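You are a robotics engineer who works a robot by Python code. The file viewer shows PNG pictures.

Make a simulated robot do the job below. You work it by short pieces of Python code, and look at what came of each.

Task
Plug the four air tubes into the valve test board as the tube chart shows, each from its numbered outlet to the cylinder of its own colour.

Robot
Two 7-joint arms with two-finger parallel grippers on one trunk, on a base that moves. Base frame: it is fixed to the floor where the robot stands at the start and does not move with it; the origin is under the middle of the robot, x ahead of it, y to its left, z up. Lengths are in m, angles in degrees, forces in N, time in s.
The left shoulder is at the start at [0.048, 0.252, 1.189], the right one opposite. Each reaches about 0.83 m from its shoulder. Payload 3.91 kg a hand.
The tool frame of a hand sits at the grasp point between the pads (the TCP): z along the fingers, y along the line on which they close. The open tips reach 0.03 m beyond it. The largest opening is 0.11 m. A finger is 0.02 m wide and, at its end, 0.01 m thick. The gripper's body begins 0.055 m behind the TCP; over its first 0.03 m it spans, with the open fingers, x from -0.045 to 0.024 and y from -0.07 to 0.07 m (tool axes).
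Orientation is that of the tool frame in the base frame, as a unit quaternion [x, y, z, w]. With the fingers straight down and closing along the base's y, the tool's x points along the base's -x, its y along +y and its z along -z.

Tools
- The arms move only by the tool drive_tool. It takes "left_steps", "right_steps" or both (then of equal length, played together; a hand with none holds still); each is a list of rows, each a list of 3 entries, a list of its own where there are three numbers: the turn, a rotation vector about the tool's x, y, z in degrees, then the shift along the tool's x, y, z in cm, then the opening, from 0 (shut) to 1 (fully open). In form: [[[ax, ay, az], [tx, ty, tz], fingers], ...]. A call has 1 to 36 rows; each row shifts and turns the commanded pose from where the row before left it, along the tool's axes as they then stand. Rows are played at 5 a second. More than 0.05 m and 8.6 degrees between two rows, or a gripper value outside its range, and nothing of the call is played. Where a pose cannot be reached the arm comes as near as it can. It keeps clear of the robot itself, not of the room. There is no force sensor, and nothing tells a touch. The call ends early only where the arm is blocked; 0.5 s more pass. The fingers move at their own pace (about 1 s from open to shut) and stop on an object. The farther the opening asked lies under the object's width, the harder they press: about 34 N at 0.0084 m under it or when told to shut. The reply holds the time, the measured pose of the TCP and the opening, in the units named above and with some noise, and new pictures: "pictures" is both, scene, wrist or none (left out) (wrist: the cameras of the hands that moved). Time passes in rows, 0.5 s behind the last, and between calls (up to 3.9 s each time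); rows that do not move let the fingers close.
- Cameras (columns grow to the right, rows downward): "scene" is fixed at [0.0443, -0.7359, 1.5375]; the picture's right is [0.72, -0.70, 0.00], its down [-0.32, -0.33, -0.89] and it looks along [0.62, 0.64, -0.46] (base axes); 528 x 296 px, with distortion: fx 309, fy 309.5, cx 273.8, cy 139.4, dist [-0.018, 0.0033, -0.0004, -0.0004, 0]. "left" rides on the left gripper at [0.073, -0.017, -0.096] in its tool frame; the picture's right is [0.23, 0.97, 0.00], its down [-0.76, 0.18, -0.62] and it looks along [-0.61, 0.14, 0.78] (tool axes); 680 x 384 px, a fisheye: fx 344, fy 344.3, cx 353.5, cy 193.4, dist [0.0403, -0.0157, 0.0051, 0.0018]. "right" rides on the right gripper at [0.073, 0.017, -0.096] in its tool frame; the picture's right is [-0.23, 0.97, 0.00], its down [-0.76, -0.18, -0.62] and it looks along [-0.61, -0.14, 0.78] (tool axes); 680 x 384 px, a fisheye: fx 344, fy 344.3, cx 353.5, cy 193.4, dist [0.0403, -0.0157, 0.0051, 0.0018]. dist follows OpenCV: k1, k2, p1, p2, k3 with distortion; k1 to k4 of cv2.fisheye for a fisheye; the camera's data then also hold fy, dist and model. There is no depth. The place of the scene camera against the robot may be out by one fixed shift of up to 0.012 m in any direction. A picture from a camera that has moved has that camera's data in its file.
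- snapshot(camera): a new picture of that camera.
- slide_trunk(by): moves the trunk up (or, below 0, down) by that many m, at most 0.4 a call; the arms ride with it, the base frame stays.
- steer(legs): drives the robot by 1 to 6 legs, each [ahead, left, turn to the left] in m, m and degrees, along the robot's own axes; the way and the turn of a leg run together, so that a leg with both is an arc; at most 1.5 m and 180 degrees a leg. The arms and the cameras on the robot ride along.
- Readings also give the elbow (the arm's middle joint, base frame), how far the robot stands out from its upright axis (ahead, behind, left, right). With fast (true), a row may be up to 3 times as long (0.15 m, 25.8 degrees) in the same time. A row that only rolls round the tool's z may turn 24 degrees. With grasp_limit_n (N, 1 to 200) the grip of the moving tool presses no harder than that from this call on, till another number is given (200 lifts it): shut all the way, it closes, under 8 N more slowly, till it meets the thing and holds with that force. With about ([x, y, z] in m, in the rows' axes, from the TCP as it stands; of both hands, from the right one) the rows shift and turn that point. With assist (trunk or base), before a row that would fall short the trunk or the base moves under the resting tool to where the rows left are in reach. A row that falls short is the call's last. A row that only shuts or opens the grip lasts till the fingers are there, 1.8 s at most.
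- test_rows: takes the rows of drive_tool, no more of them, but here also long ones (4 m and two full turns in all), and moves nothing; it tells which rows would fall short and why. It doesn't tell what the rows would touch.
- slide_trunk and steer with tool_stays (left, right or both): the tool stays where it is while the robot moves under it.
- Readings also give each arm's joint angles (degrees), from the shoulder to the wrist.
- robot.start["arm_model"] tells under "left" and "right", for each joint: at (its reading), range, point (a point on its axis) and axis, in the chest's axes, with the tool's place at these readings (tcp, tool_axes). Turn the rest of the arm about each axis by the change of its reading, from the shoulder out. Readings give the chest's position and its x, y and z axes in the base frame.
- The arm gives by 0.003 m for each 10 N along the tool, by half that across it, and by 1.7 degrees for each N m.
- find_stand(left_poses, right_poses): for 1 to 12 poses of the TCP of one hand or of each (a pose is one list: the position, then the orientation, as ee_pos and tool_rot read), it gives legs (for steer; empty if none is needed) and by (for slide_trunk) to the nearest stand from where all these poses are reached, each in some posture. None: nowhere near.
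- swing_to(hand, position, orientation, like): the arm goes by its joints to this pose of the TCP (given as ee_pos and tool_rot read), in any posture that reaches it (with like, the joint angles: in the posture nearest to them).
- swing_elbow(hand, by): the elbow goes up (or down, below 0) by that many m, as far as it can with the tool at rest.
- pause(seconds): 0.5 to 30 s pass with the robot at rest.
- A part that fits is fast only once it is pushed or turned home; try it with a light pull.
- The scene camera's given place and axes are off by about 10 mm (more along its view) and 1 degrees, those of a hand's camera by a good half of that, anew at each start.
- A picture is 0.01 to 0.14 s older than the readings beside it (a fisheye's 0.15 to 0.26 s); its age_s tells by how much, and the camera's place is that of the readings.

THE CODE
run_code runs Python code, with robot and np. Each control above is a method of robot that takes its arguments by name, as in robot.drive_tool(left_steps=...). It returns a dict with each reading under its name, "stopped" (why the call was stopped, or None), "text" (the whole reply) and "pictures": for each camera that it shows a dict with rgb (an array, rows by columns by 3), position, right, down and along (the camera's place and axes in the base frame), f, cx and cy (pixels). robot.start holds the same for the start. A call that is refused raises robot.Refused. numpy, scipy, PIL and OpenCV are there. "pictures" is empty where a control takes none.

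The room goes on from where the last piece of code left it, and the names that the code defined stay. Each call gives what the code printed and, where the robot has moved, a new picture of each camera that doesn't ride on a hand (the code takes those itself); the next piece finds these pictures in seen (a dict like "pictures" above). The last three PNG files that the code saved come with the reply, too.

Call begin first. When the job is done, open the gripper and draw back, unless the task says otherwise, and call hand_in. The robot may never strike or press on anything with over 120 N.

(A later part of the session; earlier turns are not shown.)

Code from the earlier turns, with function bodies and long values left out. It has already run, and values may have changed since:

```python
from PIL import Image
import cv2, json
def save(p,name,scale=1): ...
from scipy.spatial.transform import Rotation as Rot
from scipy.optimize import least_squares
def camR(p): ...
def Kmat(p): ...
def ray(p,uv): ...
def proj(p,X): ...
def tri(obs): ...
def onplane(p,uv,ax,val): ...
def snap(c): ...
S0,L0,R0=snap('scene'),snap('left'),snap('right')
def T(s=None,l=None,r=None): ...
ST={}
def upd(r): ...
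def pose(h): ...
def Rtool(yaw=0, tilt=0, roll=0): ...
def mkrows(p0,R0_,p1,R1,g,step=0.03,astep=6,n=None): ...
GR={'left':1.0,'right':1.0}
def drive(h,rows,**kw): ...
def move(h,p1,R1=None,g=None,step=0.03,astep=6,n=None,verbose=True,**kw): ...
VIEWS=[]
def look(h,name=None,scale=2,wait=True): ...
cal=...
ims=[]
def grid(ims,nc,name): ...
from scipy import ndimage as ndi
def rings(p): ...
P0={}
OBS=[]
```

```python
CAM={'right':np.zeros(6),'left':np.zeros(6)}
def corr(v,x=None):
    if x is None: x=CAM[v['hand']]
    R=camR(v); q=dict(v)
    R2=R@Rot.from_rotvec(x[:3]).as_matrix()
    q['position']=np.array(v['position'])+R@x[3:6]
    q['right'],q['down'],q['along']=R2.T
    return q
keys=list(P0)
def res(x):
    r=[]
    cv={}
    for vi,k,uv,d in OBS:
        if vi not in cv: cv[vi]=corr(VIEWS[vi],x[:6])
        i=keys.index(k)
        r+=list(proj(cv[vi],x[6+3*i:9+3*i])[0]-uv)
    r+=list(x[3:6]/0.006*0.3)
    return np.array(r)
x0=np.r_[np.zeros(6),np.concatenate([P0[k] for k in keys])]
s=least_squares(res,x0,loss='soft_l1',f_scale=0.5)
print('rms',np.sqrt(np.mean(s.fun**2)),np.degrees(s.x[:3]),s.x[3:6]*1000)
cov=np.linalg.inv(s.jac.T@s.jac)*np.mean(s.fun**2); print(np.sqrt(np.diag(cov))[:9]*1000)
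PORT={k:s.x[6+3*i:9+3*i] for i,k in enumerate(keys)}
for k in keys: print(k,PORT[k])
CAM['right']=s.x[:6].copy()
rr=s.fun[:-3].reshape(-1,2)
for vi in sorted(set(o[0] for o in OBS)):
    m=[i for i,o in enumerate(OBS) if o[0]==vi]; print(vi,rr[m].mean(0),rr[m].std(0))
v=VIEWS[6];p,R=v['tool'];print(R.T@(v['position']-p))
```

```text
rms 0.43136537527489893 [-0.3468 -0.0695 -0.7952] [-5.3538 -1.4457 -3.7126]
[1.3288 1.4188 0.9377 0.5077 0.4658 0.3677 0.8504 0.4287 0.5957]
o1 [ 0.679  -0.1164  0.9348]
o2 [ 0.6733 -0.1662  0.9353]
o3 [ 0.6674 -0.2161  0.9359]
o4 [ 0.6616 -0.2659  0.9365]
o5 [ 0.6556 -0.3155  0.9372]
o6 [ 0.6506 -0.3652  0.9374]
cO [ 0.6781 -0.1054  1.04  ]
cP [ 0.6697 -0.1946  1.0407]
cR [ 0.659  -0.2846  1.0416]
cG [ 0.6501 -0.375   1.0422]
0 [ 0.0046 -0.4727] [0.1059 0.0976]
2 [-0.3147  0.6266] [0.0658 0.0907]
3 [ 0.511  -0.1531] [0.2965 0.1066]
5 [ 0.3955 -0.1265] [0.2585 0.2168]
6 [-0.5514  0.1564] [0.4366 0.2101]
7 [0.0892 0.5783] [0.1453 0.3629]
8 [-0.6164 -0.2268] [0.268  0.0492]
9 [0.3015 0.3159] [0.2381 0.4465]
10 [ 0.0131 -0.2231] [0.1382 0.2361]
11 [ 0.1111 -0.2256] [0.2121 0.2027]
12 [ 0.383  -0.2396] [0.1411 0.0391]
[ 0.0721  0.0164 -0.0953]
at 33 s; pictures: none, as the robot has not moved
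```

```python
AM=robot.start['arm_model']
def fk_chest(h,q,full=False):
    m=AM[h]; R=np.eye(3); t=np.zeros(3); pts=[]; axs=[]
    for i in range(7):
        a=np.array(m['axis'][i]); a=a/np.linalg.norm(a); pt=np.array(m['point'][i])
        pts.append(R@pt+t); axs.append(R@a)
        Ri=Rot.from_rotvec(a*np.radians(q[i]-m['at'][i])).as_matrix()
        t=R@(pt-Ri@pt)+t; R=R@Ri
    P=R@np.array(m['tcp'])+t; RR=R@np.array(m['tool_axes']).T
    return (P,RR,np.array(pts),np.array(axs)) if full else (P,RR)
def chest(): return np.array(ST['chest position']),np.array(ST['chest axes']).T
def fk(h,q,ch=None):
    c,C=ch or chest(); P,R,pts,axs=fk_chest(h,q,True); return C@P+c,C@R,pts@C.T+c,axs@C.T
for h in ['left','right']:
    P,R,pts,axs=fk(h,ST[h+'_joint angles']); print(P,pose(h)[0],np.degrees(Rot.from_matrix(R.T@pose(h)[1]).magnitude()));print(pts)
def ik(h,p,R,q0,ch=None,it=80):
    rg=np.array(AM[h]['range']); q=np.array(q0,float); mid=rg.mean(1); half=(rg[:,1]-rg[:,0])/2
    for i in range(it):
        P,RR,pts,axs=fk(h,q,ch)
        e=np.r_[p-P,0.3*Rot.from_matrix(R@RR.T).as_rotvec()]
        J=np.vstack([np.cross(axs,P-pts).T,0.3*axs.T])
        Jp=J.T@np.linalg.inv(J@J.T+1e-4*np.eye(6))
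        g=-((q-mid)/half)**5*0.15
        dq=Jp@e+((np.eye(7)-np.linalg.pinv(J)@J)@g if i<it-10 else 0)
        dq=np.degrees(dq); dq*=min(1,20/np.abs(dq).max())
        q=np.clip(q+dq,rg[:,0]+1,rg[:,1]-1)
    P,RR,pts,axs=fk(h,q,ch)
    e=np.r_[p-P,0.3*Rot.from_matrix(R@RR.T).as_rotvec()]
    return q,np.linalg.norm(e),np.min(np.minimum(q-rg[:,0],rg[:,1]-q)),pts
def ikall(h,p,R,n=20,ch=None):
    rg=np.array(AM[h]['range']); out=[]; rs=np.random.RandomState(0)
    for i in range(n):
        q,e,m,pts=ik(h,np.array(p),R,rs.uniform(rg[:,0],rg[:,1]),ch,60)
        if e<0.002 and not any(np.abs(q-o[0]).max()<25 for o in out): out.append((q,m,pts[3]))
    return sorted(out,key=lambda o:-o[1])
for tp,tR in [([0.63,-0.26,0.95],Rtool(-6.5,35)),([0.48,-0.12,0.89],Rtool(85,35)),([0.48,-0.32,0.89],Rtool(-95,35))]:
  for h in ['right','left']:
    print(h,tp)
    for q,m,e in ikall(h,tp,tR,14): print('  ',np.round(q),round(m),e)
def crop(p,box,scale,name=None,marks=None):
    x0,y0,x1,y1=[int(round(b)) for b in box]
    im=Image.fromarray(p['rgb']).crop((x0,y0,x1,y1)).resize(((x1-x0)*scale,(y1-y0)*scale),Image.BICUBIC)
    a=np.array(im)
    if marks is not None:
        for u,v in marks: cv2.drawMarker(a,(int(round((u-x0+0.5)*scale-0.5)),int(round((v-y0+0.5)*scale-0.5))),(0,255,255),cv2.MARKER_CROSS,7,1)
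    if name: Image.fromarray(a).save(name)
    return a
crop(VIEWS[1],(200,0,560,280),4,'a.png')
```

```text
[ 0.2995 -0.0036  1.3198] [ 0.2989 -0.003   1.3199] 0.23399621013356556
[[ 0.0503  0.1818  1.1846]
 [ 0.0503  0.2518  1.1846]
 [ 0.1311  0.2679  1.2411]
 [ 0.3169  0.278   1.3843]
 [ 0.3277  0.1901  1.4365]
 [ 0.2992 -0.0034  1.5098]
 [ 0.2993 -0.0034  1.4548]]
[ 0.5704 -0.2406  0.9912] [ 0.5705 -0.2409  0.9914] 0.051221008373005486
[[ 0.0503 -0.1822  1.1846]
 [ 0.0503 -0.2522  1.1846]
 [ 0.1182 -0.3217  1.2077]
 [ 0.2986 -0.4649  1.2536]
 [ 0.3769 -0.4036  1.228 ]
 [ 0.4898 -0.2401  1.1632]
 [ 0.513  -0.2402  1.1135]]
right [0.63, -0.26, 0.95]
   [ 100.   45.  -87.   95. -130.   68. -116.] 34 [ 0.3035 -0.4642  1.1335]
   [ 77.  38. -54.  95.  37. -81.  50.] 34 [ 0.2883 -0.4399  1.0439]
   [ 57.   2.  -3.  95.  -1. -95.   8.] 20 [ 0.2676 -0.2641  0.9311]
left [0.63, -0.26, 0.95]
right [0.48, -0.12, 0.89]
   [ 61.  36. -46. 104.  75. -77. -38.] 38 [ 0.2465 -0.4311  0.9818]
   [  61.   36.  -45.  104. -106.   78.  142.] 30 [ 0.2454 -0.429   0.9788]
   [ 105.   45. -105.  104.  -79.   41.  144.] 28 [ 0.303  -0.4674  1.1464]
   [  47.   14.  -16.  104.   54. -103.  -50.] 12 [ 0.214  -0.3228  0.902 ]
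left [0.48, -0.12, 0.89]
right [0.48, -0.32, 0.89]
   [ 111.   39. -114.   99. -108.   99.  -23.] 16 [ 0.3257 -0.441   1.171 ]
   [  99.   42.  -97.   99.   63. -108.  153.] 7 [ 0.3115 -0.4513  1.1232]
   [  48.  -18.   10.   99.  -61. -110.   64.] 5 [ 0.2172 -0.1532  0.9126]
   [  48.  -20.   12.   99.  117.  108. -117.] 3 [ 0.2174 -0.1449  0.9159]
left [0.48, -0.32, 0.89]
at 33 s; pictures: a.png
```

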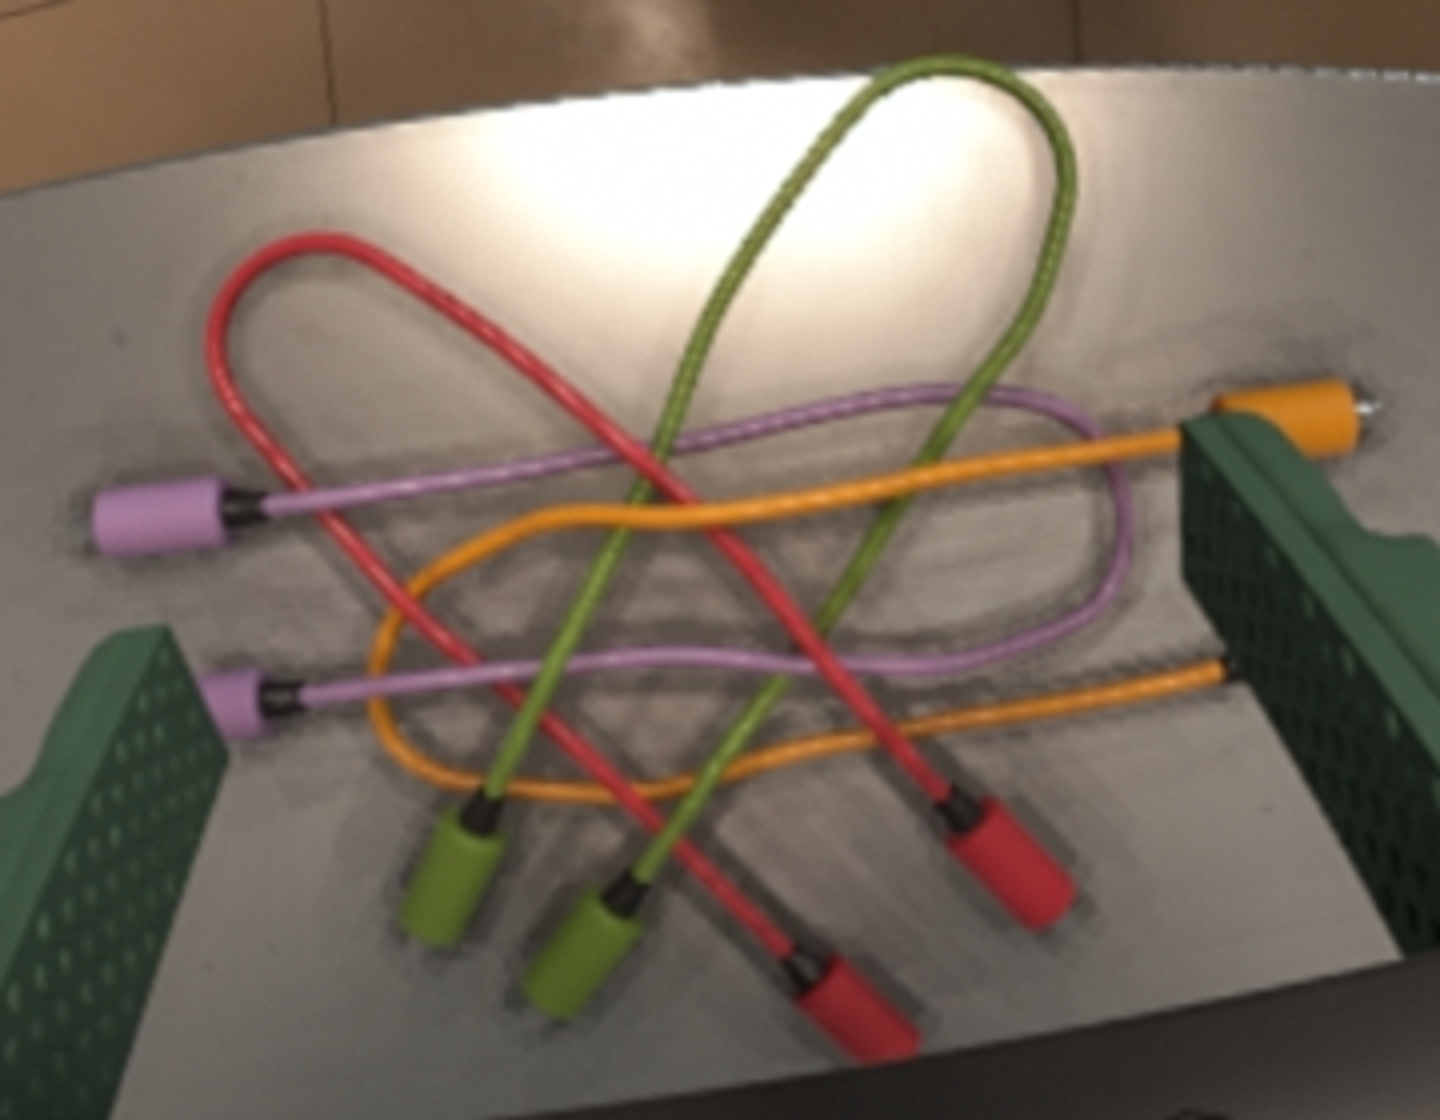

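```python
import time
R0['hand']='right';L0['hand']='left'
V0,V1,V2=[corr(VIEWS[i]) for i in range(3)];Rr0=corr(R0)
h2=lambda *a:(np.array(a)+0.5)/2-0.5
print('shelf R',tri([(V0,h2(380,65)),(V1,h2(309,122)),(Rr0,h2(650,115))]))
print('shelf L',tri([(V0,h2(1117,0)),(V1,h2(1211,45)),(Rr0,h2(1083,93))]))
for n,a,b,c in [('red1 relief',(841,260),(880,405),(810,66)),('red2',(786,314),(802,485),(745,122)),('g1',(668,268),(640,405),(608,78)),('g2',(721,293),(712,447),(669,104)),('p2',(594,231),(541,349),(515,44))]:
    print(n,tri([(V0,h2(*a)),(V1,h2(*b)),(V2,h2(*c))]))
print('cab foot',onplane(Rr0,h2(376,175),2,0),onplane(V0,h2(274,178),2,0), 'sink foot',onplane(Rr0,h2(1182,88),2,0))
print('cab front',onplane(Rr0,h2(345,195),2,0.12),onplane(Rr0,h2(280,0),2,0.12))
print(robot.test_rows(right_steps=[[[0,0,0],[0,0,0],1]])['text'], ST['stands out'])
```

```text
shelf R (array([ 0.3976, -0.399 ,  0.8613]), [array([-0.1,  0.1]), array([-0.4,  0.8]), array([ 0.3, -0.4])])
shelf L (array([ 0.4372, -0.0294,  0.8649]), [array([ 1. , -0.6]), array([-1.5, -0.1]), array([0.1, 0.5])])
red1 relief (array([ 0.5609, -0.1906,  0.8678]), [array([ 0.8, -0.2]), array([-1.6,  0.1]), array([0.4, 0.1])])
red2 (array([ 0.5984, -0.2262,  0.8526]), [array([ 0.3, -0.7]), array([-0.9,  0.5]), array([0.4, 0.3])])
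g1 (array([ 0.5451, -0.2833,  0.8674]), [array([ 0.8, -1.3]), array([-0.7,  0.9]), array([-0.4,  0.7])])
g2 (array([ 0.5685, -0.2594,  0.8653]), [array([ 0.4, -0.8]), array([-1.1,  0.7]), array([0.5, 0.3])])
p2 (array([ 0.5149, -0.3171,  0.8668]), [array([ 0.1, -0.9]), array([-0.2,  0.4]), array([0.1, 0.7])])
cab foot [ 0.5873 -1.1895  0.    ] [ 0.5857 -1.1909  0.    ] sink foot [0.7322 0.6816 0.    ]
cab front [ 0.5783 -1.2103  0.12  ] [ 0.1343 -1.1656  0.12  ]
every row is in reach [0.592, 0.28, 0.344, 0.543]
at 33 s; pictures: scene
```

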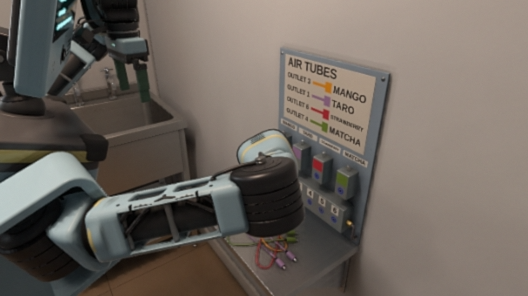

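```python
c0,C0=np.array(robot.start['chest position']),np.array(robot.start['chest axes']).T
def vch(dx,dy,yaw,dz=0):
    Rz=Rot.from_euler('z',yaw,degrees=True).as_matrix(); return Rz@c0+[dx,dy,dz],Rz@C0
tests=[('right',[0.63,-0.365,0.96],-6.5),('right',[0.65,-0.116,0.96],-6.5),('right',[0.65,-0.105,1.065],-6.5),('right',[0.49,-0.12,0.89],85),('right',[0.49,-0.32,0.89],-95),('left',[0.49,-0.32,0.89],-95),('left',[0.65,-0.116,0.96],-6.5),('left',[0.63,-0.365,0.96],-6.5),('left',[0.63,-0.375,1.065],-6.5)]
for sh in [(0,-0.16,-6.5),(-0.04,-0.16,-6.5)]:
    print(sh)
    for h,tp,y in tests:
        o=ikall(h,tp,Rtool(y,30),10,vch(*sh))
        print(h,tp,y)
        for q,m,e in o[:3]: print('     ',np.round(q),round(m),e)
```

```text
(0, -0.16, -6.5)
right [0.63, -0.365, 0.96] -6.5
      [ 107.   26.  -96.   82. -119.   67. -117.] 45 [ 0.3159 -0.567   1.1662]
      [ 87.  22. -63.  82.  41. -83.  50.] 32 [ 0.3017 -0.5481  1.07  ]
      [ 67.   1. -22.  82.   7. -96.  22.] 19 [ 0.2772 -0.4379  0.9779]
right [0.65, -0.116, 0.96] -6.5
      [ 107.  -18.  -99.   39. -113.   67. -116.] 5 [ 0.3386 -0.3211  1.1643]
      [ 93. -20. -64.  39.  30. -78.  54.] 3 [ 0.3265 -0.3115  1.1095]
right [0.65, -0.105, 1.065] -6.5
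      [ 118.  -20.  -96.   36. -105.   74. -120.] 3 [ 0.334  -0.3089  1.2221]
      [106. -22. -64.  36.  41. -84.  53.] 1 [ 0.3329 -0.3013  1.1771]
right [0.49, -0.12, 0.89] 85
      [ 81.   8. -72.  82.  71. -71. -26.] 31 [ 0.3076 -0.4682  1.0288]
      [  77.    7.  -66.   82. -113.   75.  152.] 20 [ 0.2989 -0.4597  1.0117]
      [ 101.   10. -100.   82.  -87.   49.  157.] 15 [ 0.3406 -0.4799  1.1252]
right [0.49, -0.32, 0.89] -95
      [ 110.    7. -113.   79.  -96.   95.  -19.] 20 [ 0.3486 -0.4678  1.1732]
left [0.49, -0.32, 0.89] -95
      [ 82.   6. -72.  76.  71. -69. -26.] 29 [0.3719 0.0557 1.0362]
      [ 118.   -0. -126.   76.  -52.   30.  145.] 21 [0.4032 0.0219 1.2129]
left [0.65, -0.116, 0.96] -6.5
      [ 108.   24.  -96.   83. -119.   68. -114.] 45 [0.4014 0.1586 1.1678]
      [ 88.  21. -66.  83.  42. -84.  53.] 31 [0.3842 0.1467 1.075 ]
      [ 67.   1. -25.  83.   8. -97.  25.] 18 [0.3321 0.0486 0.9772]
left [0.63, -0.365, 0.96] -6.5
left [0.63, -0.375, 1.065] -6.5
(-0.04, -0.16, -6.5)
right [0.63, -0.365, 0.96] -6.5
      [ 108.   20.  -96.   68. -115.   63. -124.] 43 [ 0.2899 -0.536   1.1677]
      [ 89.  16. -61.  68.  41. -79.  43.] 36 [ 0.2774 -0.5167  1.0777]
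      [ 73.  -2. -21.  68.   6. -90.  20.] 21 [ 0.2592 -0.4254  1.007 ]
right [0.65, -0.116, 0.96] -6.5
right [0.65, -0.105, 1.065] -6.5
right [0.49, -0.12, 0.89] 85
      [ 83.   4. -71.  70.  75. -70. -34.] 27 [ 0.278  -0.4462  1.0428]
      [ 111.    3. -115.   70.  -62.   41.  142.] 26 [ 0.3116 -0.4432  1.1732]
      [  83.    4.  -70.   70. -106.   70.  146.] 26 [ 0.277  -0.4453  1.0406]
right [0.49, -0.32, 0.89] -95
      [ 108.    4. -111.   66.  -98.   96.  -28.] 19 [ 0.3105 -0.4462  1.1605]
left [0.49, -0.32, 0.89] -95
      [  85.    2.  -70.   65. -105.   69.  145.] 25 [0.3361 0.0371 1.0498]
      [ 84.   2. -70.  65.  75. -69. -35.] 25 [0.3356 0.037  1.0488]
      [ 109.    2. -113.   65.  -62.   42.  142.] 25 [0.3647 0.0298 1.1654]
left [0.65, -0.116, 0.96] -6.5
      [ 108.   20.  -97.   71. -116.   64. -122.] 43 [0.3659 0.1343 1.1683]
      [ 88.  16. -61.  71.  40. -81.  45.] 34 [0.3486 0.1186 1.0755]
      [ 72.  -1. -23.  71.   7. -91.  22.] 22 [0.3089 0.0349 1.0027]
left [0.63, -0.365, 0.96] -6.5
left [0.63, -0.375, 1.065] -6.5
at 33 s; pictures: none, as the robot has not moved
```

```python
move('right',[0.45,-0.33,1.15],Rtool(0,15))
p,R=pose('left')
tp=np.array([0.36,0.20,1.25]);tR=Rtool(-30,10)
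print(robot.test_rows(left_steps=mkrows(p,R,tp,tR,1))['text'])
move('left',tp,tR); print(ST['left_joint angles'])
q0=np.array(ST['right_joint angles'])
tp=np.array([0.45,-0.35,1.08]);tR=Rtool(0,15)
o=ikall('right',tp,tR,14)
for q,m,e in o: print(np.round(q),m,e)
def preview(h,q1):
    q0=np.array(ST[h+'_joint angles'])
    for s in np.linspace(0,1,9):
        P,R,pts,_=fk(h,q0+(np.array(q1)-q0)*s); print('tcp',P,'wrist',pts[5],'elbow',pts[3])
q,e,m,_=ik('right',tp,tR,[77,38,-54,95,37,-81,50]);print(q,e,m);preview('right',q)
```

```text
right at [ 0.4495 -0.3295  1.1505] err mm [-0.5  0.5  0.5] ang 0.37 w 0.1102 t 35.6
every row is in reach
left at [0.3604 0.2013 1.2499] err mm [ 0.4  1.3 -0.1] ang 0.47 w 0.1101 t 37.7
[139.9, 49.8, -74.7, 118.6, -61.2, 104.4, -134.2]
[ 107.   71.  -71.  120.  -95.   94. -132.] 21.407691391371657 [ 0.1847 -0.5571  1.1882]
[103.  70. -67. 120.  84. -95.  48.] 19.912073498687832 [ 0.1865 -0.5562  1.1809]
[110.7894  71.1661 -75.475  119.7807  85.6748 -92.3523  47.9018] 1.6068322825455476e-16 22.647720247775055
tcp [ 0.4477 -0.3299  1.1512] wrist [ 0.3983 -0.3303  1.3346] elbow [ 0.1806 -0.5433  1.2845]
tcp [ 0.433  -0.3931  1.1563] wrist [ 0.3802 -0.3787  1.3382] elbow [ 0.1348 -0.559   1.2879]
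tcp [ 0.4141 -0.4404  1.1489] wrist [ 0.3614 -0.4227  1.3305] elbow [ 0.0973 -0.5716  1.2725]
tcp [ 0.4    -0.4658  1.1297] wrist [ 0.3483 -0.4539  1.3121] elbow [ 0.075  -0.5803  1.2445]
tcp [ 0.3969 -0.4675  1.1053] wrist [ 0.3462 -0.4666  1.2883] elbow [ 0.0714 -0.5846  1.212 ]
tcp [ 0.4051 -0.4486  1.0841] wrist [ 0.3557 -0.4588  1.2672] elbow [ 0.0861 -0.5841  1.1842]
tcp [ 0.4203 -0.4162  1.0722] wrist [ 0.3724 -0.4326  1.2553] elbow [ 0.1148 -0.579   1.1692]
tcp [ 0.4365 -0.3799  1.0713] wrist [ 0.3894 -0.3936  1.2548] elbow [ 0.1501 -0.57    1.172 ]
tcp [ 0.45 -0.35  1.08] wrist [ 0.4008 -0.35    1.2635] elbow [ 0.1832 -0.5577  1.1944]
at 38 s; pictures: scene
```

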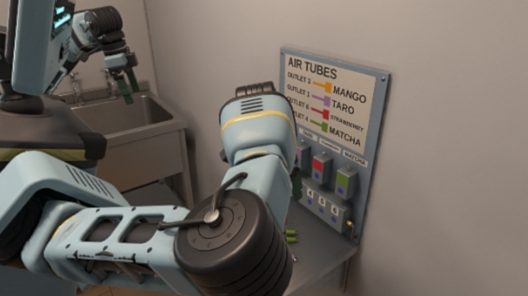

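```python
def swing(h,p,R,like):
    r=robot.swing_to(hand=h,position=list(map(float,p)),orientation=list(map(float,Rot.from_matrix(R).as_quat())),like=list(map(float,like))); upd(r)
    print(h,'swung',pose(h)[0],ST[h+'_joint angles'],ST[h+'_elbow'])
swing('right',tp,tR,q)
ims=[]
for tp,tR in [([0.53,-0.24,0.96],Rtool(0,0)),([0.55,-0.17,0.95],Rtool(40,10)),([0.50,-0.11,0.95],Rtool(83,20))]:
    p,R=pose('right')
    t=robot.test_rows(right_steps=mkrows(p,R,np.array(tp),tR,1))['text']
    if 'every row' not in t: print(tp,t); continue
    move('right',tp,tR)
    v=look('right'); ims.append(v); print(len(VIEWS)-1)
    print(ST['right_joint angles'],ST['right_elbow'],ST['chest position'])
for v,n in zip(ims,'abc'): save(v,n+'.png',2)
```

```text
right swung [ 0.4517 -0.3497  1.0869] [-67.5, 108.7, 104.7, 120.0, 86.3, -92.9, 48.0] [0.1835, -0.5608, 1.192]
right at [ 0.5269 -0.2389  0.9523] err mm [-3.1  1.1 -7.7] ang 0.53 w 0.1102 t 45.6
13
[-55.5, 139.1, 66.0, 94.7, 98.7, -74.1, 50.6] [0.3147, -0.4491, 1.2242] [0.0334, 0.0006, 1.1874]
right at [ 0.549  -0.1709  0.9502] err mm [-1.  -0.9  0.2] ang 0.14 w 0.1102 t 48.0
14
[-61.4, 144.8, 69.5, 93.2, 92.8, -64.2, 17.2] [0.3345, -0.421, 1.2215] [0.0284, -0.0, 1.1977]
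right at [ 0.5003 -0.1115  0.9493] err mm [ 0.3 -1.5 -0.7] ang 0.51 w 0.1102 t 50.6
15
[-60.1, 144.6, 68.1, 100.3, 102.7, -54.1, -24.2] [0.3326, -0.424, 1.2228] [0.0296, -0.0005, 1.1954]
at 51 s; pictures: scene, a.png, b.png, c.png
```

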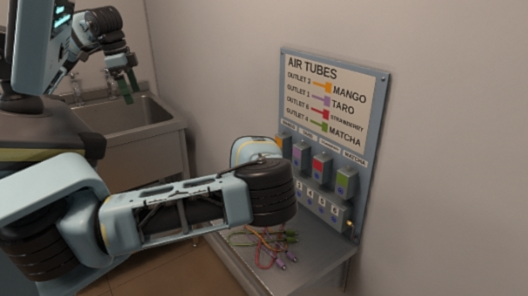

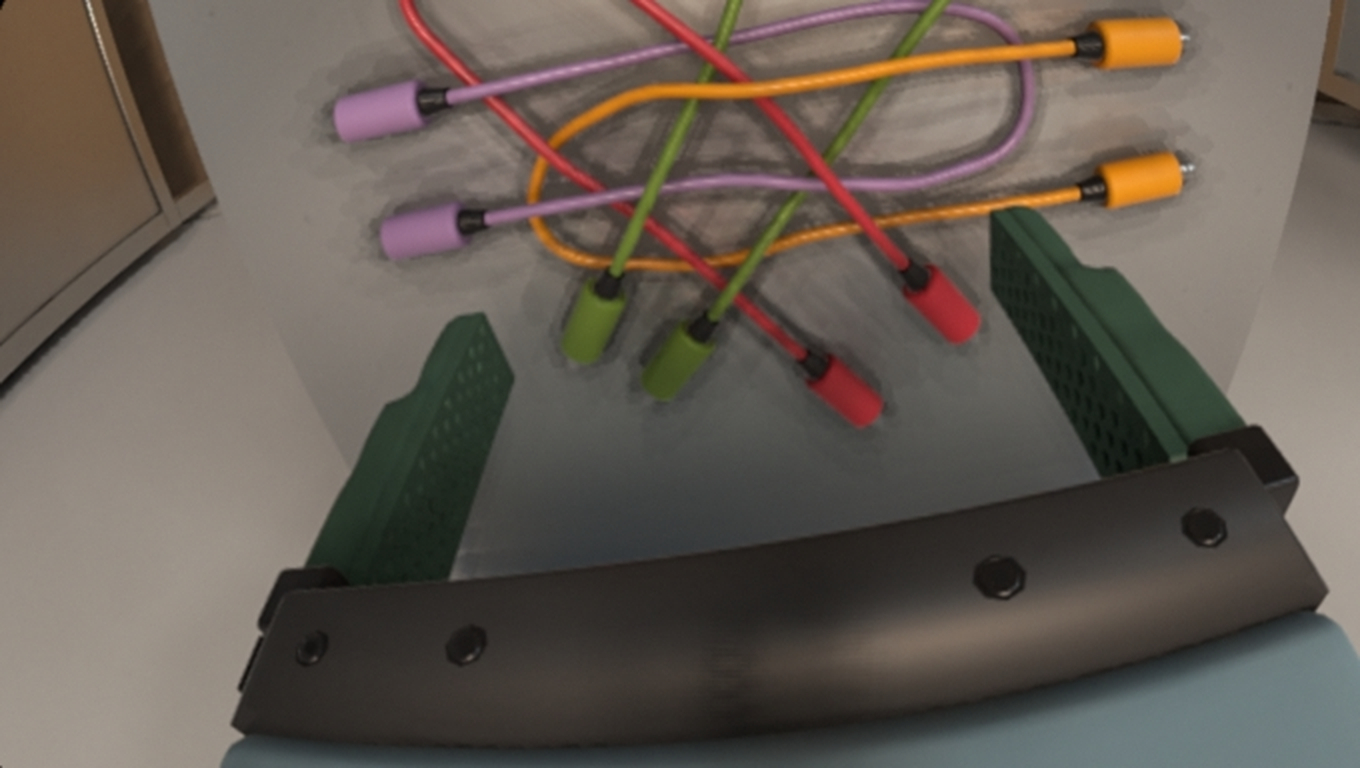

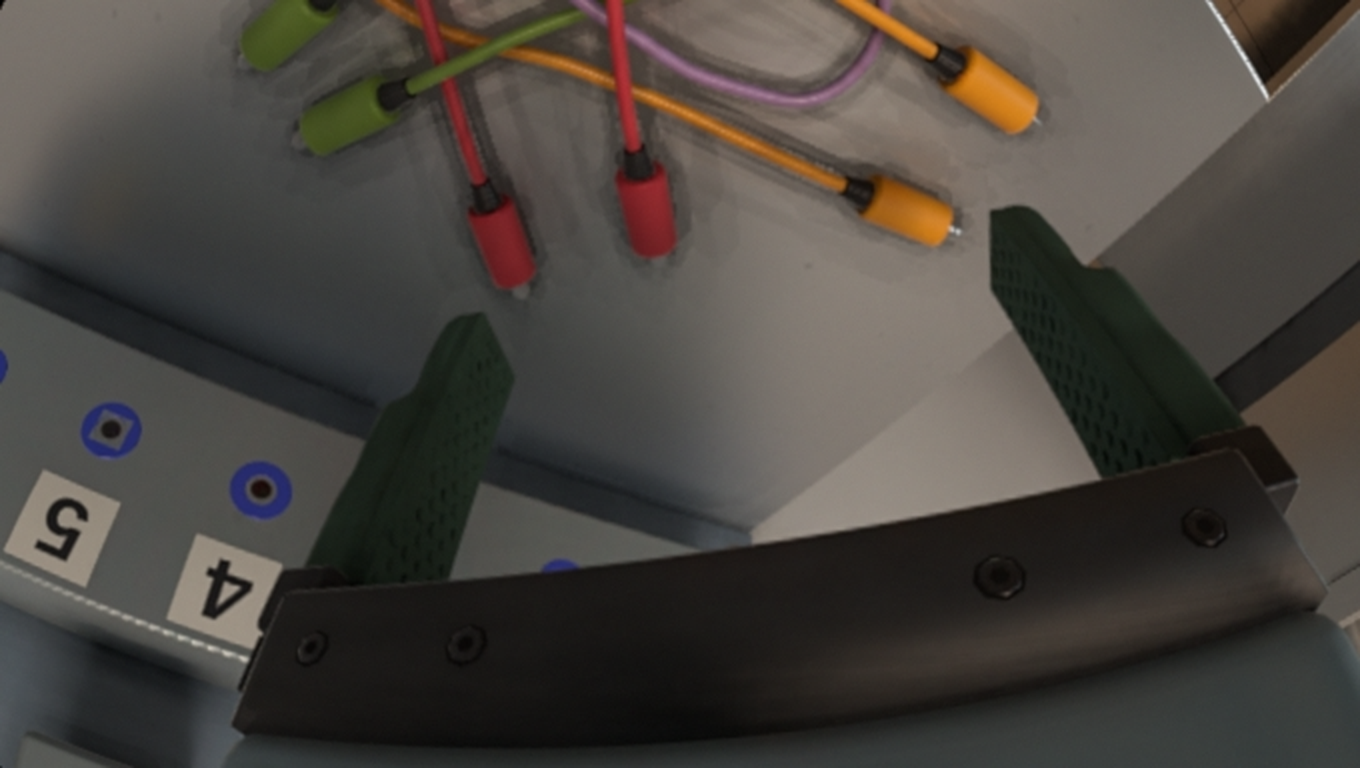

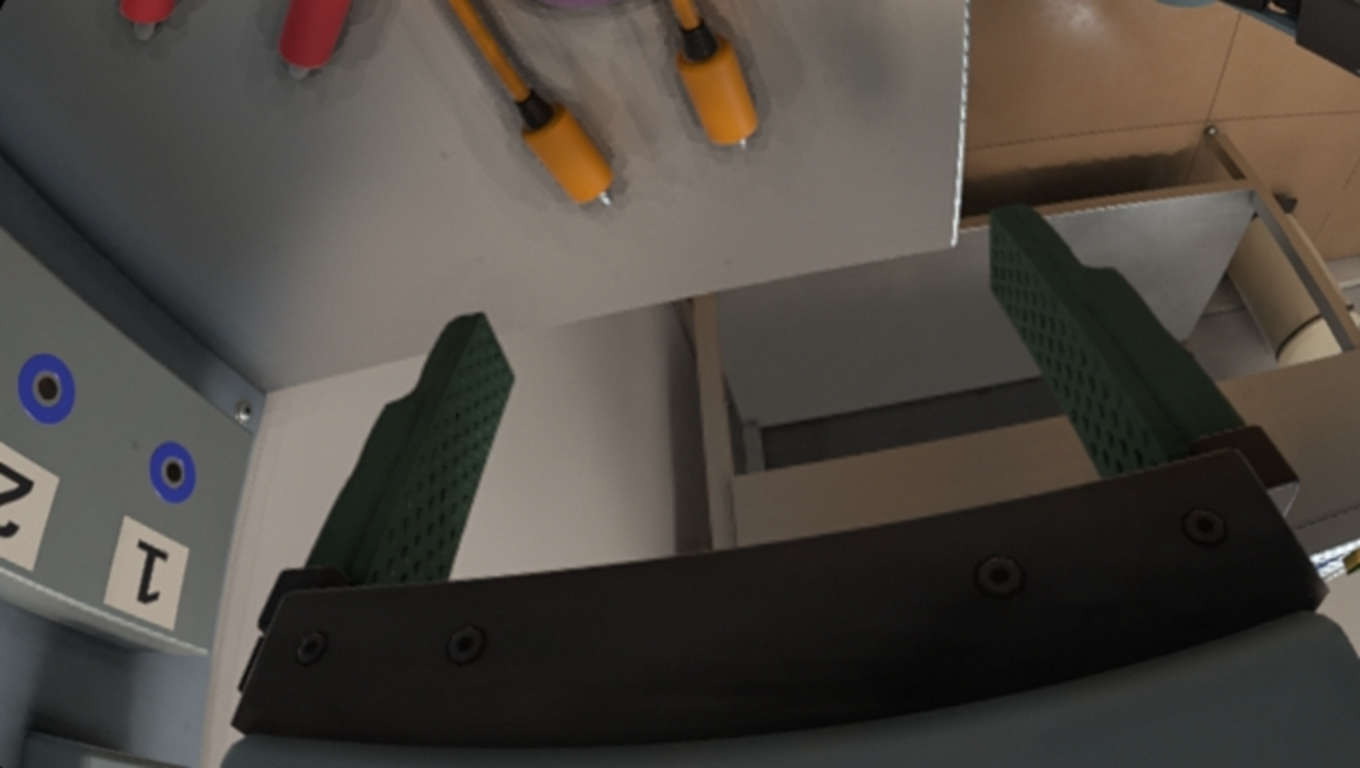

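```python
move('right',[0.50,-0.15,1.08],Rtool(60,20))
move('right',[0.44,-0.38,1.10],Rtool(0,20))
tp=np.array([0.45,-0.38,1.08]);tR=Rtool(0,20)
def ik_fix(h,p,R,q0,j,val):
    def f(q):
        P,RR,_,_=fk(h,q); return np.r_[P-p,0.3*Rot.from_matrix(R@RR.T).as_rotvec(),(q[j]-val)*0.001]
    s=least_squares(f,np.array(q0,float)); return s.x,np.linalg.norm(s.fun)
for v in [90,75,60]:
    q,e=ik_fix('right',tp,tR,[77,60,-54,115,60,-90,50],0,v); print(q,e)
q,e=ik_fix('right',tp,tR,[77,60,-54,115,60,-90,50],0,75)
preview('right',q)
```

```text
right at [ 0.4995 -0.1466  1.0798] err mm [-0.5  3.4 -0.2] ang 0.56 w 0.1102 t 52.5
right at [ 0.4406 -0.3829  1.1006] err mm [ 0.6 -2.9  0.6] ang 0.45 w 0.1102 t 55.0
[ 90.      74.7952 -51.5396 121.505   80.3362 -93.4463  42.8933] 2.491226710881967e-11
[  75.       69.7239  -32.8572  121.5055   76.6468 -100.5731   41.4334] 2.0832258693533857e-11
[  60.086    40.2749   -0.024   121.5105   53.6476 -130.4276   26.375 ] 8.911492415392743e-05
tcp [ 0.4407 -0.3841  1.0998] wrist [ 0.3771 -0.3843  1.2788] elbow [ 0.1334 -0.5704  1.2443]
tcp [ 0.4289 -0.4205  1.1025] wrist [ 0.3642 -0.4117  1.2809] elbow [ 0.1079 -0.5775  1.2355]
tcp [ 0.4176 -0.446   1.0992] wrist [ 0.3532 -0.4337  1.2775] elbow [ 0.0892 -0.5824  1.2188]
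tcp [ 0.41   -0.4594  1.0913] wrist [ 0.3465 -0.4481  1.27  ] elbow [ 0.0797 -0.5848  1.1969]
tcp [ 0.4083 -0.4609  1.0815] wrist [ 0.3456 -0.4534  1.2606] elbow [ 0.0804 -0.5848  1.1732]
tcp [ 0.4129 -0.4514  1.073 ] wrist [ 0.3507 -0.4489  1.2525] elbow [ 0.0914 -0.5821  1.1512]
tcp [ 0.4228 -0.433   1.0688] wrist [ 0.3607 -0.4345  1.2483] elbow [ 0.1115 -0.5767  1.1345]
tcp [ 0.436  -0.4081  1.0709] wrist [ 0.3731 -0.411   1.2501] elbow [ 0.1388 -0.5689  1.1259]
tcp [ 0.45 -0.38  1.08] wrist [ 0.385  -0.38    1.2585] elbow [ 0.1701 -0.5587  1.1275]
at 55 s; pictures: scene
```

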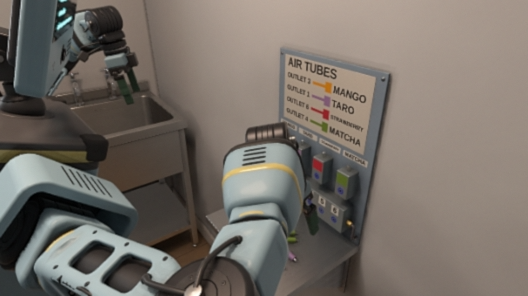

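```python
swing('right',tp,tR,q)
for i in range(4):
    upd(robot.pause(seconds=0.5)); print(pose('right')[0],ST['chest position'],ST['right_joint angles'])
move('right',[0.52,-0.26,1.02],Rtool(0,30))
for i in range(4):
    upd(robot.pause(seconds=0.5)); print(pose('right')[0],ST['chest position'],ST['right_joint angles'])
```

```text
right swung [ 0.4516 -0.3803  1.0789] [72.9, 69.1, -31.8, 121.1, 75.8, -100.5, 41.0] [0.1691, -0.5572, 1.1284]
[ 0.4516 -0.3803  1.0794] [0.0294, -0.0003, 1.1964] [72.9, 69.1, -31.8, 121.2, 75.8, -100.5, 41.0]
[ 0.4516 -0.3803  1.0793] [0.0294, -0.0003, 1.1964] [72.9, 69.1, -31.8, 121.2, 75.8, -100.5, 41.0]
[ 0.4515 -0.3803  1.0793] [0.0294, -0.0003, 1.1964] [72.9, 69.1, -31.8, 121.2, 75.8, -100.5, 41.0]
[ 0.4516 -0.3803  1.0793] [0.0294, -0.0003, 1.1964] [72.9, 69.1, -31.8, 121.2, 75.8, -100.5, 41.0]
right at [ 0.5177 -0.2581  1.0201] err mm [-2.3  1.9  0.1] ang 0.36 w 0.1102 t 63.1
[ 0.5173 -0.2581  1.0202] [0.0294, -0.0003, 1.1964] [73.7, 47.9, -44.6, 119.8, 49.8, -97.5, 51.4]
[ 0.5173 -0.2582  1.0201] [0.0294, -0.0003, 1.1964] [73.7, 47.9, -44.6, 119.8, 49.8, -97.6, 51.4]
[ 0.5173 -0.2583  1.0201] [0.0294, -0.0003, 1.1964] [73.7, 47.9, -44.6, 119.8, 49.8, -97.6, 51.4]
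[ 0.5173 -0.2582  1.0202] [0.0294, -0.0003, 1.1964] [73.7, 47.9, -44.6, 119.8, 49.8, -97.6, 51.4]
at 65 s; pictures: scene
```

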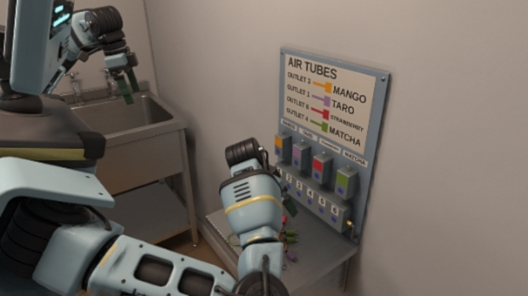

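```python
CMD={}
def drive(h,rows,**kw):
    r=robot.drive_tool(**{h+'_steps':rows},**kw); upd(r)
    if r.get('stopped'):
        for hh in ['left','right']:
            if hh==h or (hh+' hand') in r['stopped']: CMD[hh]=pose(hh)
    else:
        p,R=CMD[h]; p=p.copy()
        for a,t,g in rows:
            p=p+R@np.array(t)/100; R=R@Rot.from_rotvec(np.radians(a)).as_matrix()
        CMD[h]=(p,R)
    return r
def swing(h,p,R,like):
    r=robot.swing_to(hand=h,position=list(map(float,p)),orientation=list(map(float,Rot.from_matrix(R).as_quat())),like=list(map(float,like))); upd(r)
    CMD[h]=(np.array(p,float),R) if not r.get('stopped') else pose(h)
    print(h,'swung',pose(h)[0],ST[h+'_joint angles'],ST[h+'_elbow'])
def move(h,p1,R1=None,g=None,step=0.03,astep=6,n=None,verbose=True,test=True,**kw):
    p0,R0_=CMD[h]; p1=np.array(p1,float)
    if R1 is None: R1=R0_
    if g is not None: GR[h]=g
    rows=mkrows(p0,R0_,p1,R1,GR[h],step,astep,n)
    if test and len(rows)<=36:
        t=robot.test_rows(**{h+'_steps':rows})['text']
        if 'every row is in reach' not in t: raise Exception('reach: '+t)
    for i in range(0,len(rows),36):
        r=drive(h,rows[i:i+36],**kw)
        if r.get('stopped'): raise Exception('stopped: '+r['stopped'])
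    p,R=pose(h)
    if verbose: print(h,'at',p,'err mm',np.round((p-p1)*1000,1),'ang',np.round(np.degrees(Rot.from_matrix(R@R1.T).as_rotvec()),1),'w',ST[h+'_width'],'q',np.round(ST[h+'_joint angles']).astype(int),'t',ST['time'])
    return r
CMD['left']=pose('left')
swing('right',[0.52,-0.26,1.02],Rtool(0,30),ST['right_joint angles'])
CW={'O':np.array([1,0,-1.]),'R':np.array([1,-1,0.]),'G':np.array([0,1,-1.]),'P':np.array([0.2,-1,0.8])}
def axis_of(yaw,pitch): return np.array([np.cos(yaw)*np.cos(pitch),np.sin(yaw)*np.cos(pitch),np.sin(pitch)])
def perp(a):
    u=np.cross(a,[0,0,1.]) if abs(a[2])<0.9 else np.cross(a,[1.,0,0]); u/=np.linalg.norm(u); return u,np.cross(a,u)
def cylpts(c,a,r,L,n=90):
    u,w=perp(a); th=np.linspace(0,2*np.pi,n,endpoint=False); ring=r*(np.outer(np.cos(th),u)+np.outer(np.sin(th),w))
    return np.vstack([c+a*L/2+ring,c-a*L/2+ring])
from scipy.spatial import ConvexHull
def hull(v,c,a,r,L):
    uv=proj(v,cylpts(c,a,r,L)); H=ConvexHull(uv); return uv[H.vertices],H.equations
def edgepts(v,col,c,a,r,L,rng,minc=18):
    sc=v['rgb'].astype(float)@CW[col]
    poly,eq=hull(v,c,a,r,L); poly=np.vstack([poly,poly[:1]])
    d=np.r_[0,np.cumsum(np.linalg.norm(np.diff(poly,axis=0),axis=1))]; s=np.arange(0,d[-1],2.0)
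    pts=np.c_[np.interp(s,d,poly[:,0]),np.interp(s,d,poly[:,1])]
    out=[]; t=np.arange(-rng-2.5,rng+2.51,0.25)
    H,W=sc.shape
    for p in pts:
        n=eq[np.argmax(eq[:,:2]@p+eq[:,2]),:2]
        q=p+np.outer(t,n)
        if q[:,0].min()<0 or q[:,1].min()<0 or q[:,0].max()>W-1 or q[:,1].max()>H-1: continue
        pr=ndi.map_coordinates(sc,[q[:,1],q[:,0]],order=1)
        g=ndi.gaussian_filter1d(pr,3,order=1); g[:10]=0; g[-10:]=0; i=np.argmin(g)
        if i<=10 or i>=len(t)-11: continue
        hi,lo=pr[i-10],pr[i+10]
        if hi-lo<minc or lo>0.6*hi: continue
        seg=pr[i-10:i+11]; tt=t[i-10]+0.25*(np.clip((seg-lo)/(hi-lo),0,1).sum()-0.5)
        e=p+tt*n
        if 'mask' in v and v['mask'][int(round(np.clip(e[1]+2*n[1],0,H-1))),int(round(np.clip(e[0]+2*n[0],0,W-1)))]: continue
        out.append(e)
    return np.array(out).reshape(-1,2)
PR,PL=0.0085,0.028
def fitplug(views,col,c,yaw,pitch=0,free=False,prior=None,rngs=(8,5,3,2),show=None):
    x=np.r_[c,np.radians(yaw),np.radians(pitch),PR,PL]; x00=x.copy()
    for rng in rngs:
        E=[edgepts(v,col,x[:3],axis_of(x[3],x[4]),x[5],x[6],rng) for v in views]
        def f(y):
            r=[]
            for v,e in zip(views,E):
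                if len(e)==0: continue
                _,eq=hull(v,y[:3],axis_of(y[3],y[4]),y[5],y[6]); r+=list((e@eq[:,:2].T+eq[:,2]).max(1))
            r+=[0,0] if free else [(y[5]-PR)*1e5,(y[6]-PL)*1e5]
            r+=list((y[:5]-x00[:5])*[10,10,10,1,1])
            if prior: r+=list(prior(y))
            return np.array(r)
        s=least_squares(f,x,loss='cauchy' if rng<5 else 'soft_l1',f_scale=0.5,x_scale=[.001,.001,.001,.05,.05,.001,.001],diff_step=None); x=s.x
    n=sum(len(e) for e in E)
    o=dict(c=x[:3],yaw=np.degrees(x[3]),pitch=np.degrees(x[4]),a=axis_of(x[3],x[4]),r=x[5],L=x[6],n=[len(e) for e in E],mad=np.median(np.abs(s.fun[:n])) if n else None)
    if show: 
        grid([overlay(v,o,e) for v,e in zip(views,E)],min(3,len(views)),show)
    return o
def overlay(v,o,e=None,half=45,sc=5):
    poly,_=hull(v,o['c'],o['a'],o['r'],o['L']); m=np.round(poly.mean(0)).astype(int); x0,y0=m[0]-half,m[1]-half
    a=crop(v,(x0,y0,x0+2*half,y0+2*half),sc).copy()
    tf=lambda P:np.round(((P-[x0,y0]+0.5)*sc-0.5)).astype(np.int32)
    cv2.polylines(a,[tf(poly)],True,(0,255,255),1)
    nip,_=hull(v,o['c']+o['a']*(o['L']/2+NL/2),o['a'],NR,NL); cv2.polylines(a,[tf(nip)],True,(255,255,0),1)
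    if e is not None:
        for p in tf(e): cv2.circle(a,tuple(map(int,p)),1,(255,255,255),-1)
    return a
NL,NR=0.010,0.0025
def pp(n,o): print(n,o['c'],'yaw %.1f pitch %.1f r %.4f L %.4f'%(o['yaw'],o['pitch'],o['r'],o['L']),o['n'],o['mad'] and round(o['mad'],2))
Va,Vb,Vc=[corr(VIEWS[i]) for i in (13,14,15)]
def seed(v,back,front,z=0.8675):
    b=onplane(v,h2(*back),2,z); f=onplane(v,h2(*front),2,z); d=f-b
    return (b+f)/2,np.degrees(np.arctan2(d[1],d[0]))
c,y=seed(Va,(1102,187),(1180,174))
o=fitplug([Va,Vb,Vc,V0],'O',c,y,free=True,show='a.png');pp('O2',o)
c,y=seed(Va,(1098,45),(1176,40))
o=fitplug([Va,Vb,Vc,V0],'O',c,y,free=True);pp('O1',o)
c,y=seed(Va,(920,280),(965,330))
o=fitplug([Va,Vb,V1,V0,V2],'R',c,y,free=True,show='b.png');pp('R1',o)
```

```text
right swung [ 0.5204 -0.2598  1.0189] [73.8, 47.8, -44.5, 119.1, 49.8, -97.2, 50.9] [0.254, -0.4836, 1.0622]
O2 [ 0.5416 -0.1079  0.8599] yaw 97.7 pitch 5.2 r 0.0069 L 0.0216 [47, 56, 11, 25] 0.22
O1 [ 0.4958 -0.1151  0.8626] yaw 88.3 pitch -9.5 r 0.0069 L 0.0264 [54, 59, 15, 9] 0.18
R1 [ 0.5709 -0.182   0.8742] yaw 36.5 pitch 11.4 r 0.0065 L 0.0182 [13, 54, 32, 31, 34] 0.36
at 66 s; pictures: scene, a.png, b.png
```

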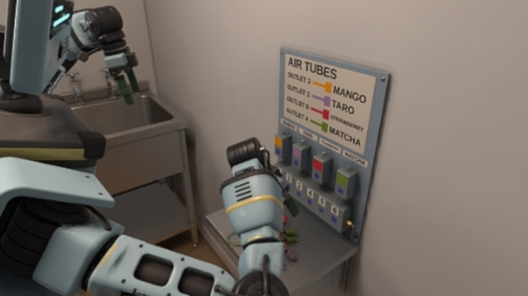

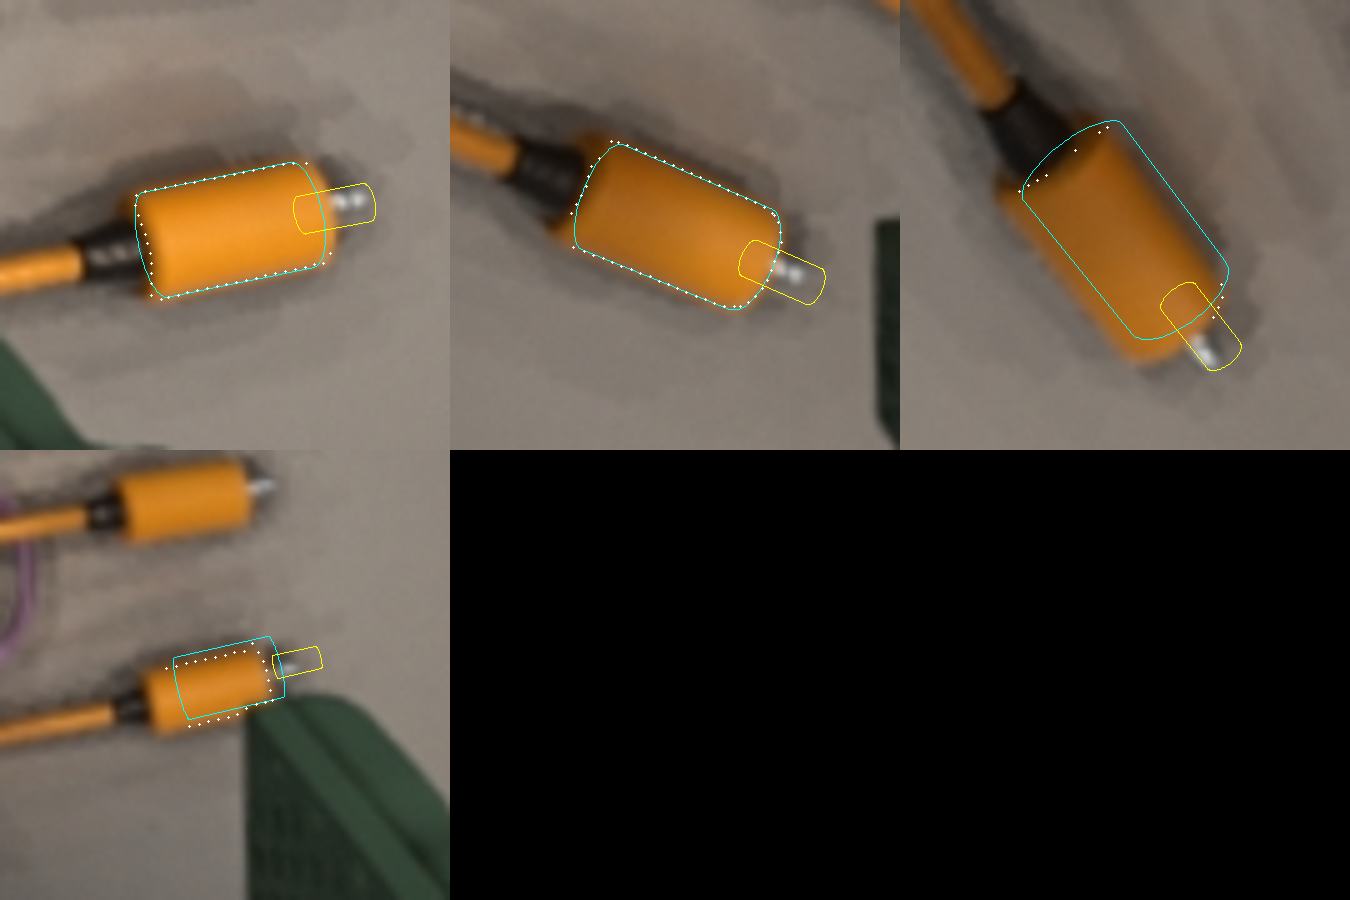

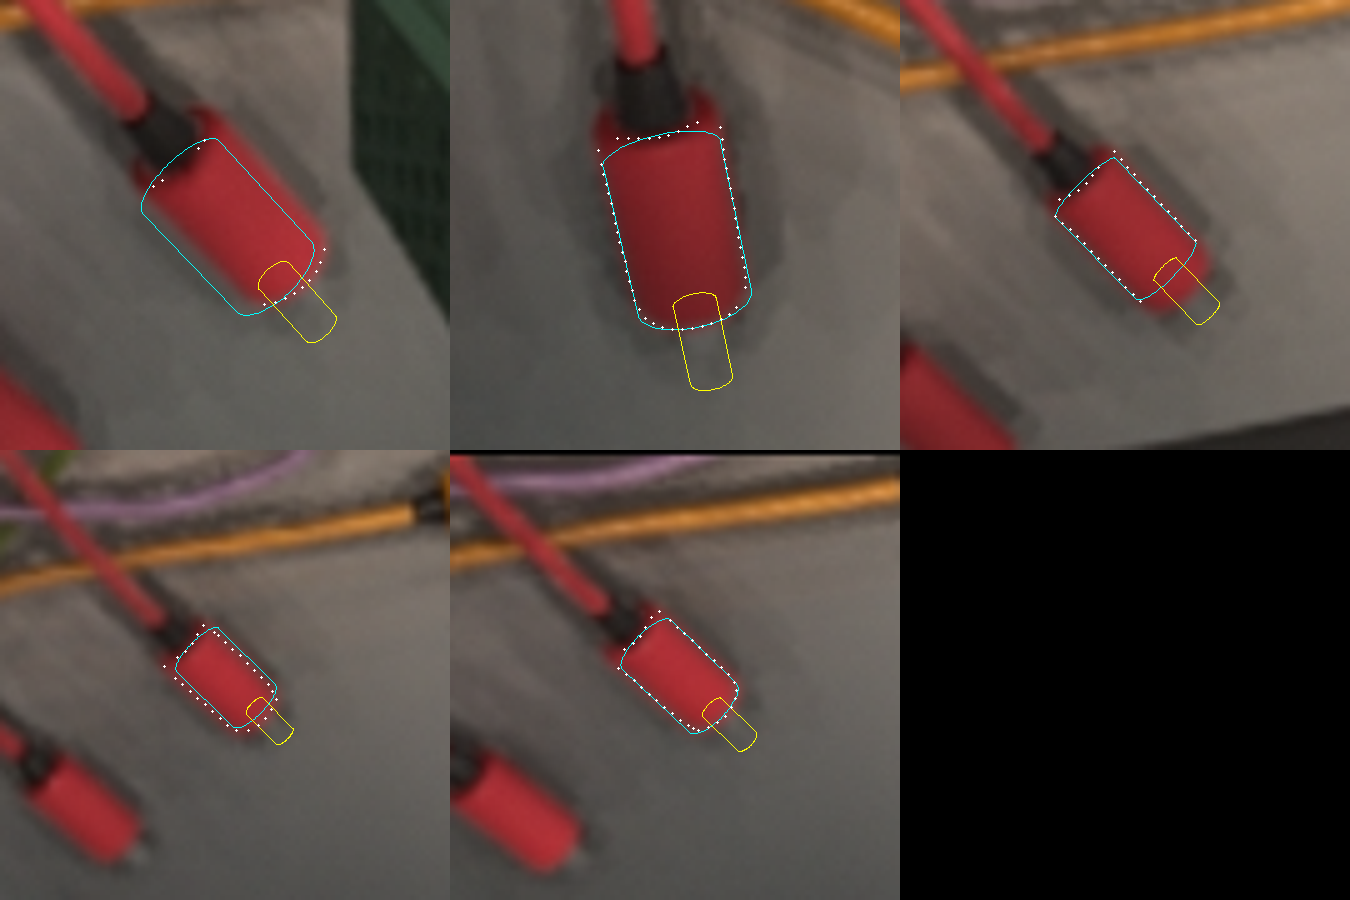

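```python
for i,v in enumerate(VIEWS):
    p,R=v['tool']; print(i,R.T@(v['position']-p),np.degrees(Rot.from_matrix(R.T@camR(v)).as_rotvec()),v['age_s'])
for vi in (13,14,15):
    v=corr(VIEWS[vi])
    for cx,cy,q,dia in rings(v):
        ds={k:np.linalg.norm(proj(v,X)[0]-[cx,cy]) for k,X in PORT.items()}; k=min(ds,key=ds.get)
        print(vi,k,proj(v,PORT[k])[0]-[cx,cy],q,dia,dia/344*np.linalg.norm(PORT[k]-v['position']))
```

```text
0 [ 0.0717  0.0147 -0.0954] [-27.5031 -34.4365  98.9535] 0.186
1 [ 0.0715  0.0162 -0.0969] [-27.4006 -34.4787  98.8152] 0.177
2 [ 0.0736  0.0168 -0.0947] [-27.3591 -34.5632  98.9059] 0.187
3 [ 0.0737  0.0189 -0.0973] [-27.5488 -34.337   98.7018] 0.177
4 [ 0.072   0.0168 -0.0974] [-27.4647 -34.4432  98.7702] 0.182
5 [ 0.0733  0.0172 -0.0956] [-27.409  -34.5021  98.6502] 0.19
6 [ 0.0721  0.0164 -0.0953] [-27.4235 -34.214   98.7521] 0.179
7 [ 0.0721  0.0149 -0.096 ] [-27.3734 -34.4535  98.7146] 0.187
8 [ 0.0718  0.0161 -0.0976] [-27.424  -34.5292  98.7931] 0.176
9 [ 0.0728  0.0165 -0.0967] [-27.4597 -34.582   98.8066] 0.192
10 [ 0.0731  0.0168 -0.0953] [-27.5042 -34.595   98.7572] 0.177
11 [ 0.0711  0.0155 -0.0959] [-27.346  -34.6526  98.7473] 0.188
12 [ 0.0725  0.0154 -0.0964] [-27.4358 -34.6368  98.8346] 0.177
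13 [ 0.0738  0.017  -0.0955] [-27.3029 -34.4254  98.6867] 0.186
14 [ 0.0727  0.0166 -0.0957] [-27.1964 -34.3165  98.7985] 0.177
15 [ 0.0717  0.0179 -0.0973] [-27.3894 -34.6385  98.7586] 0.169
14 o5 [-0.1961  0.9584] 0.616930519342435 29.161868884893387 0.019418286722044813
14 o4 [-0.0559  0.2782] 0.605719260624551 29.872817090375474 0.019034839919059948
15 o2 [ 1.1893 -4.5644] 0.5542449760029098 31.658000440282397 0.02018158664574908
15 o1 [ 0.9181 -5.605 ] 0.5521317068942229 26.583424235481363 0.018570432797267757
at 66 s; pictures: none, as the robot has not moved
```

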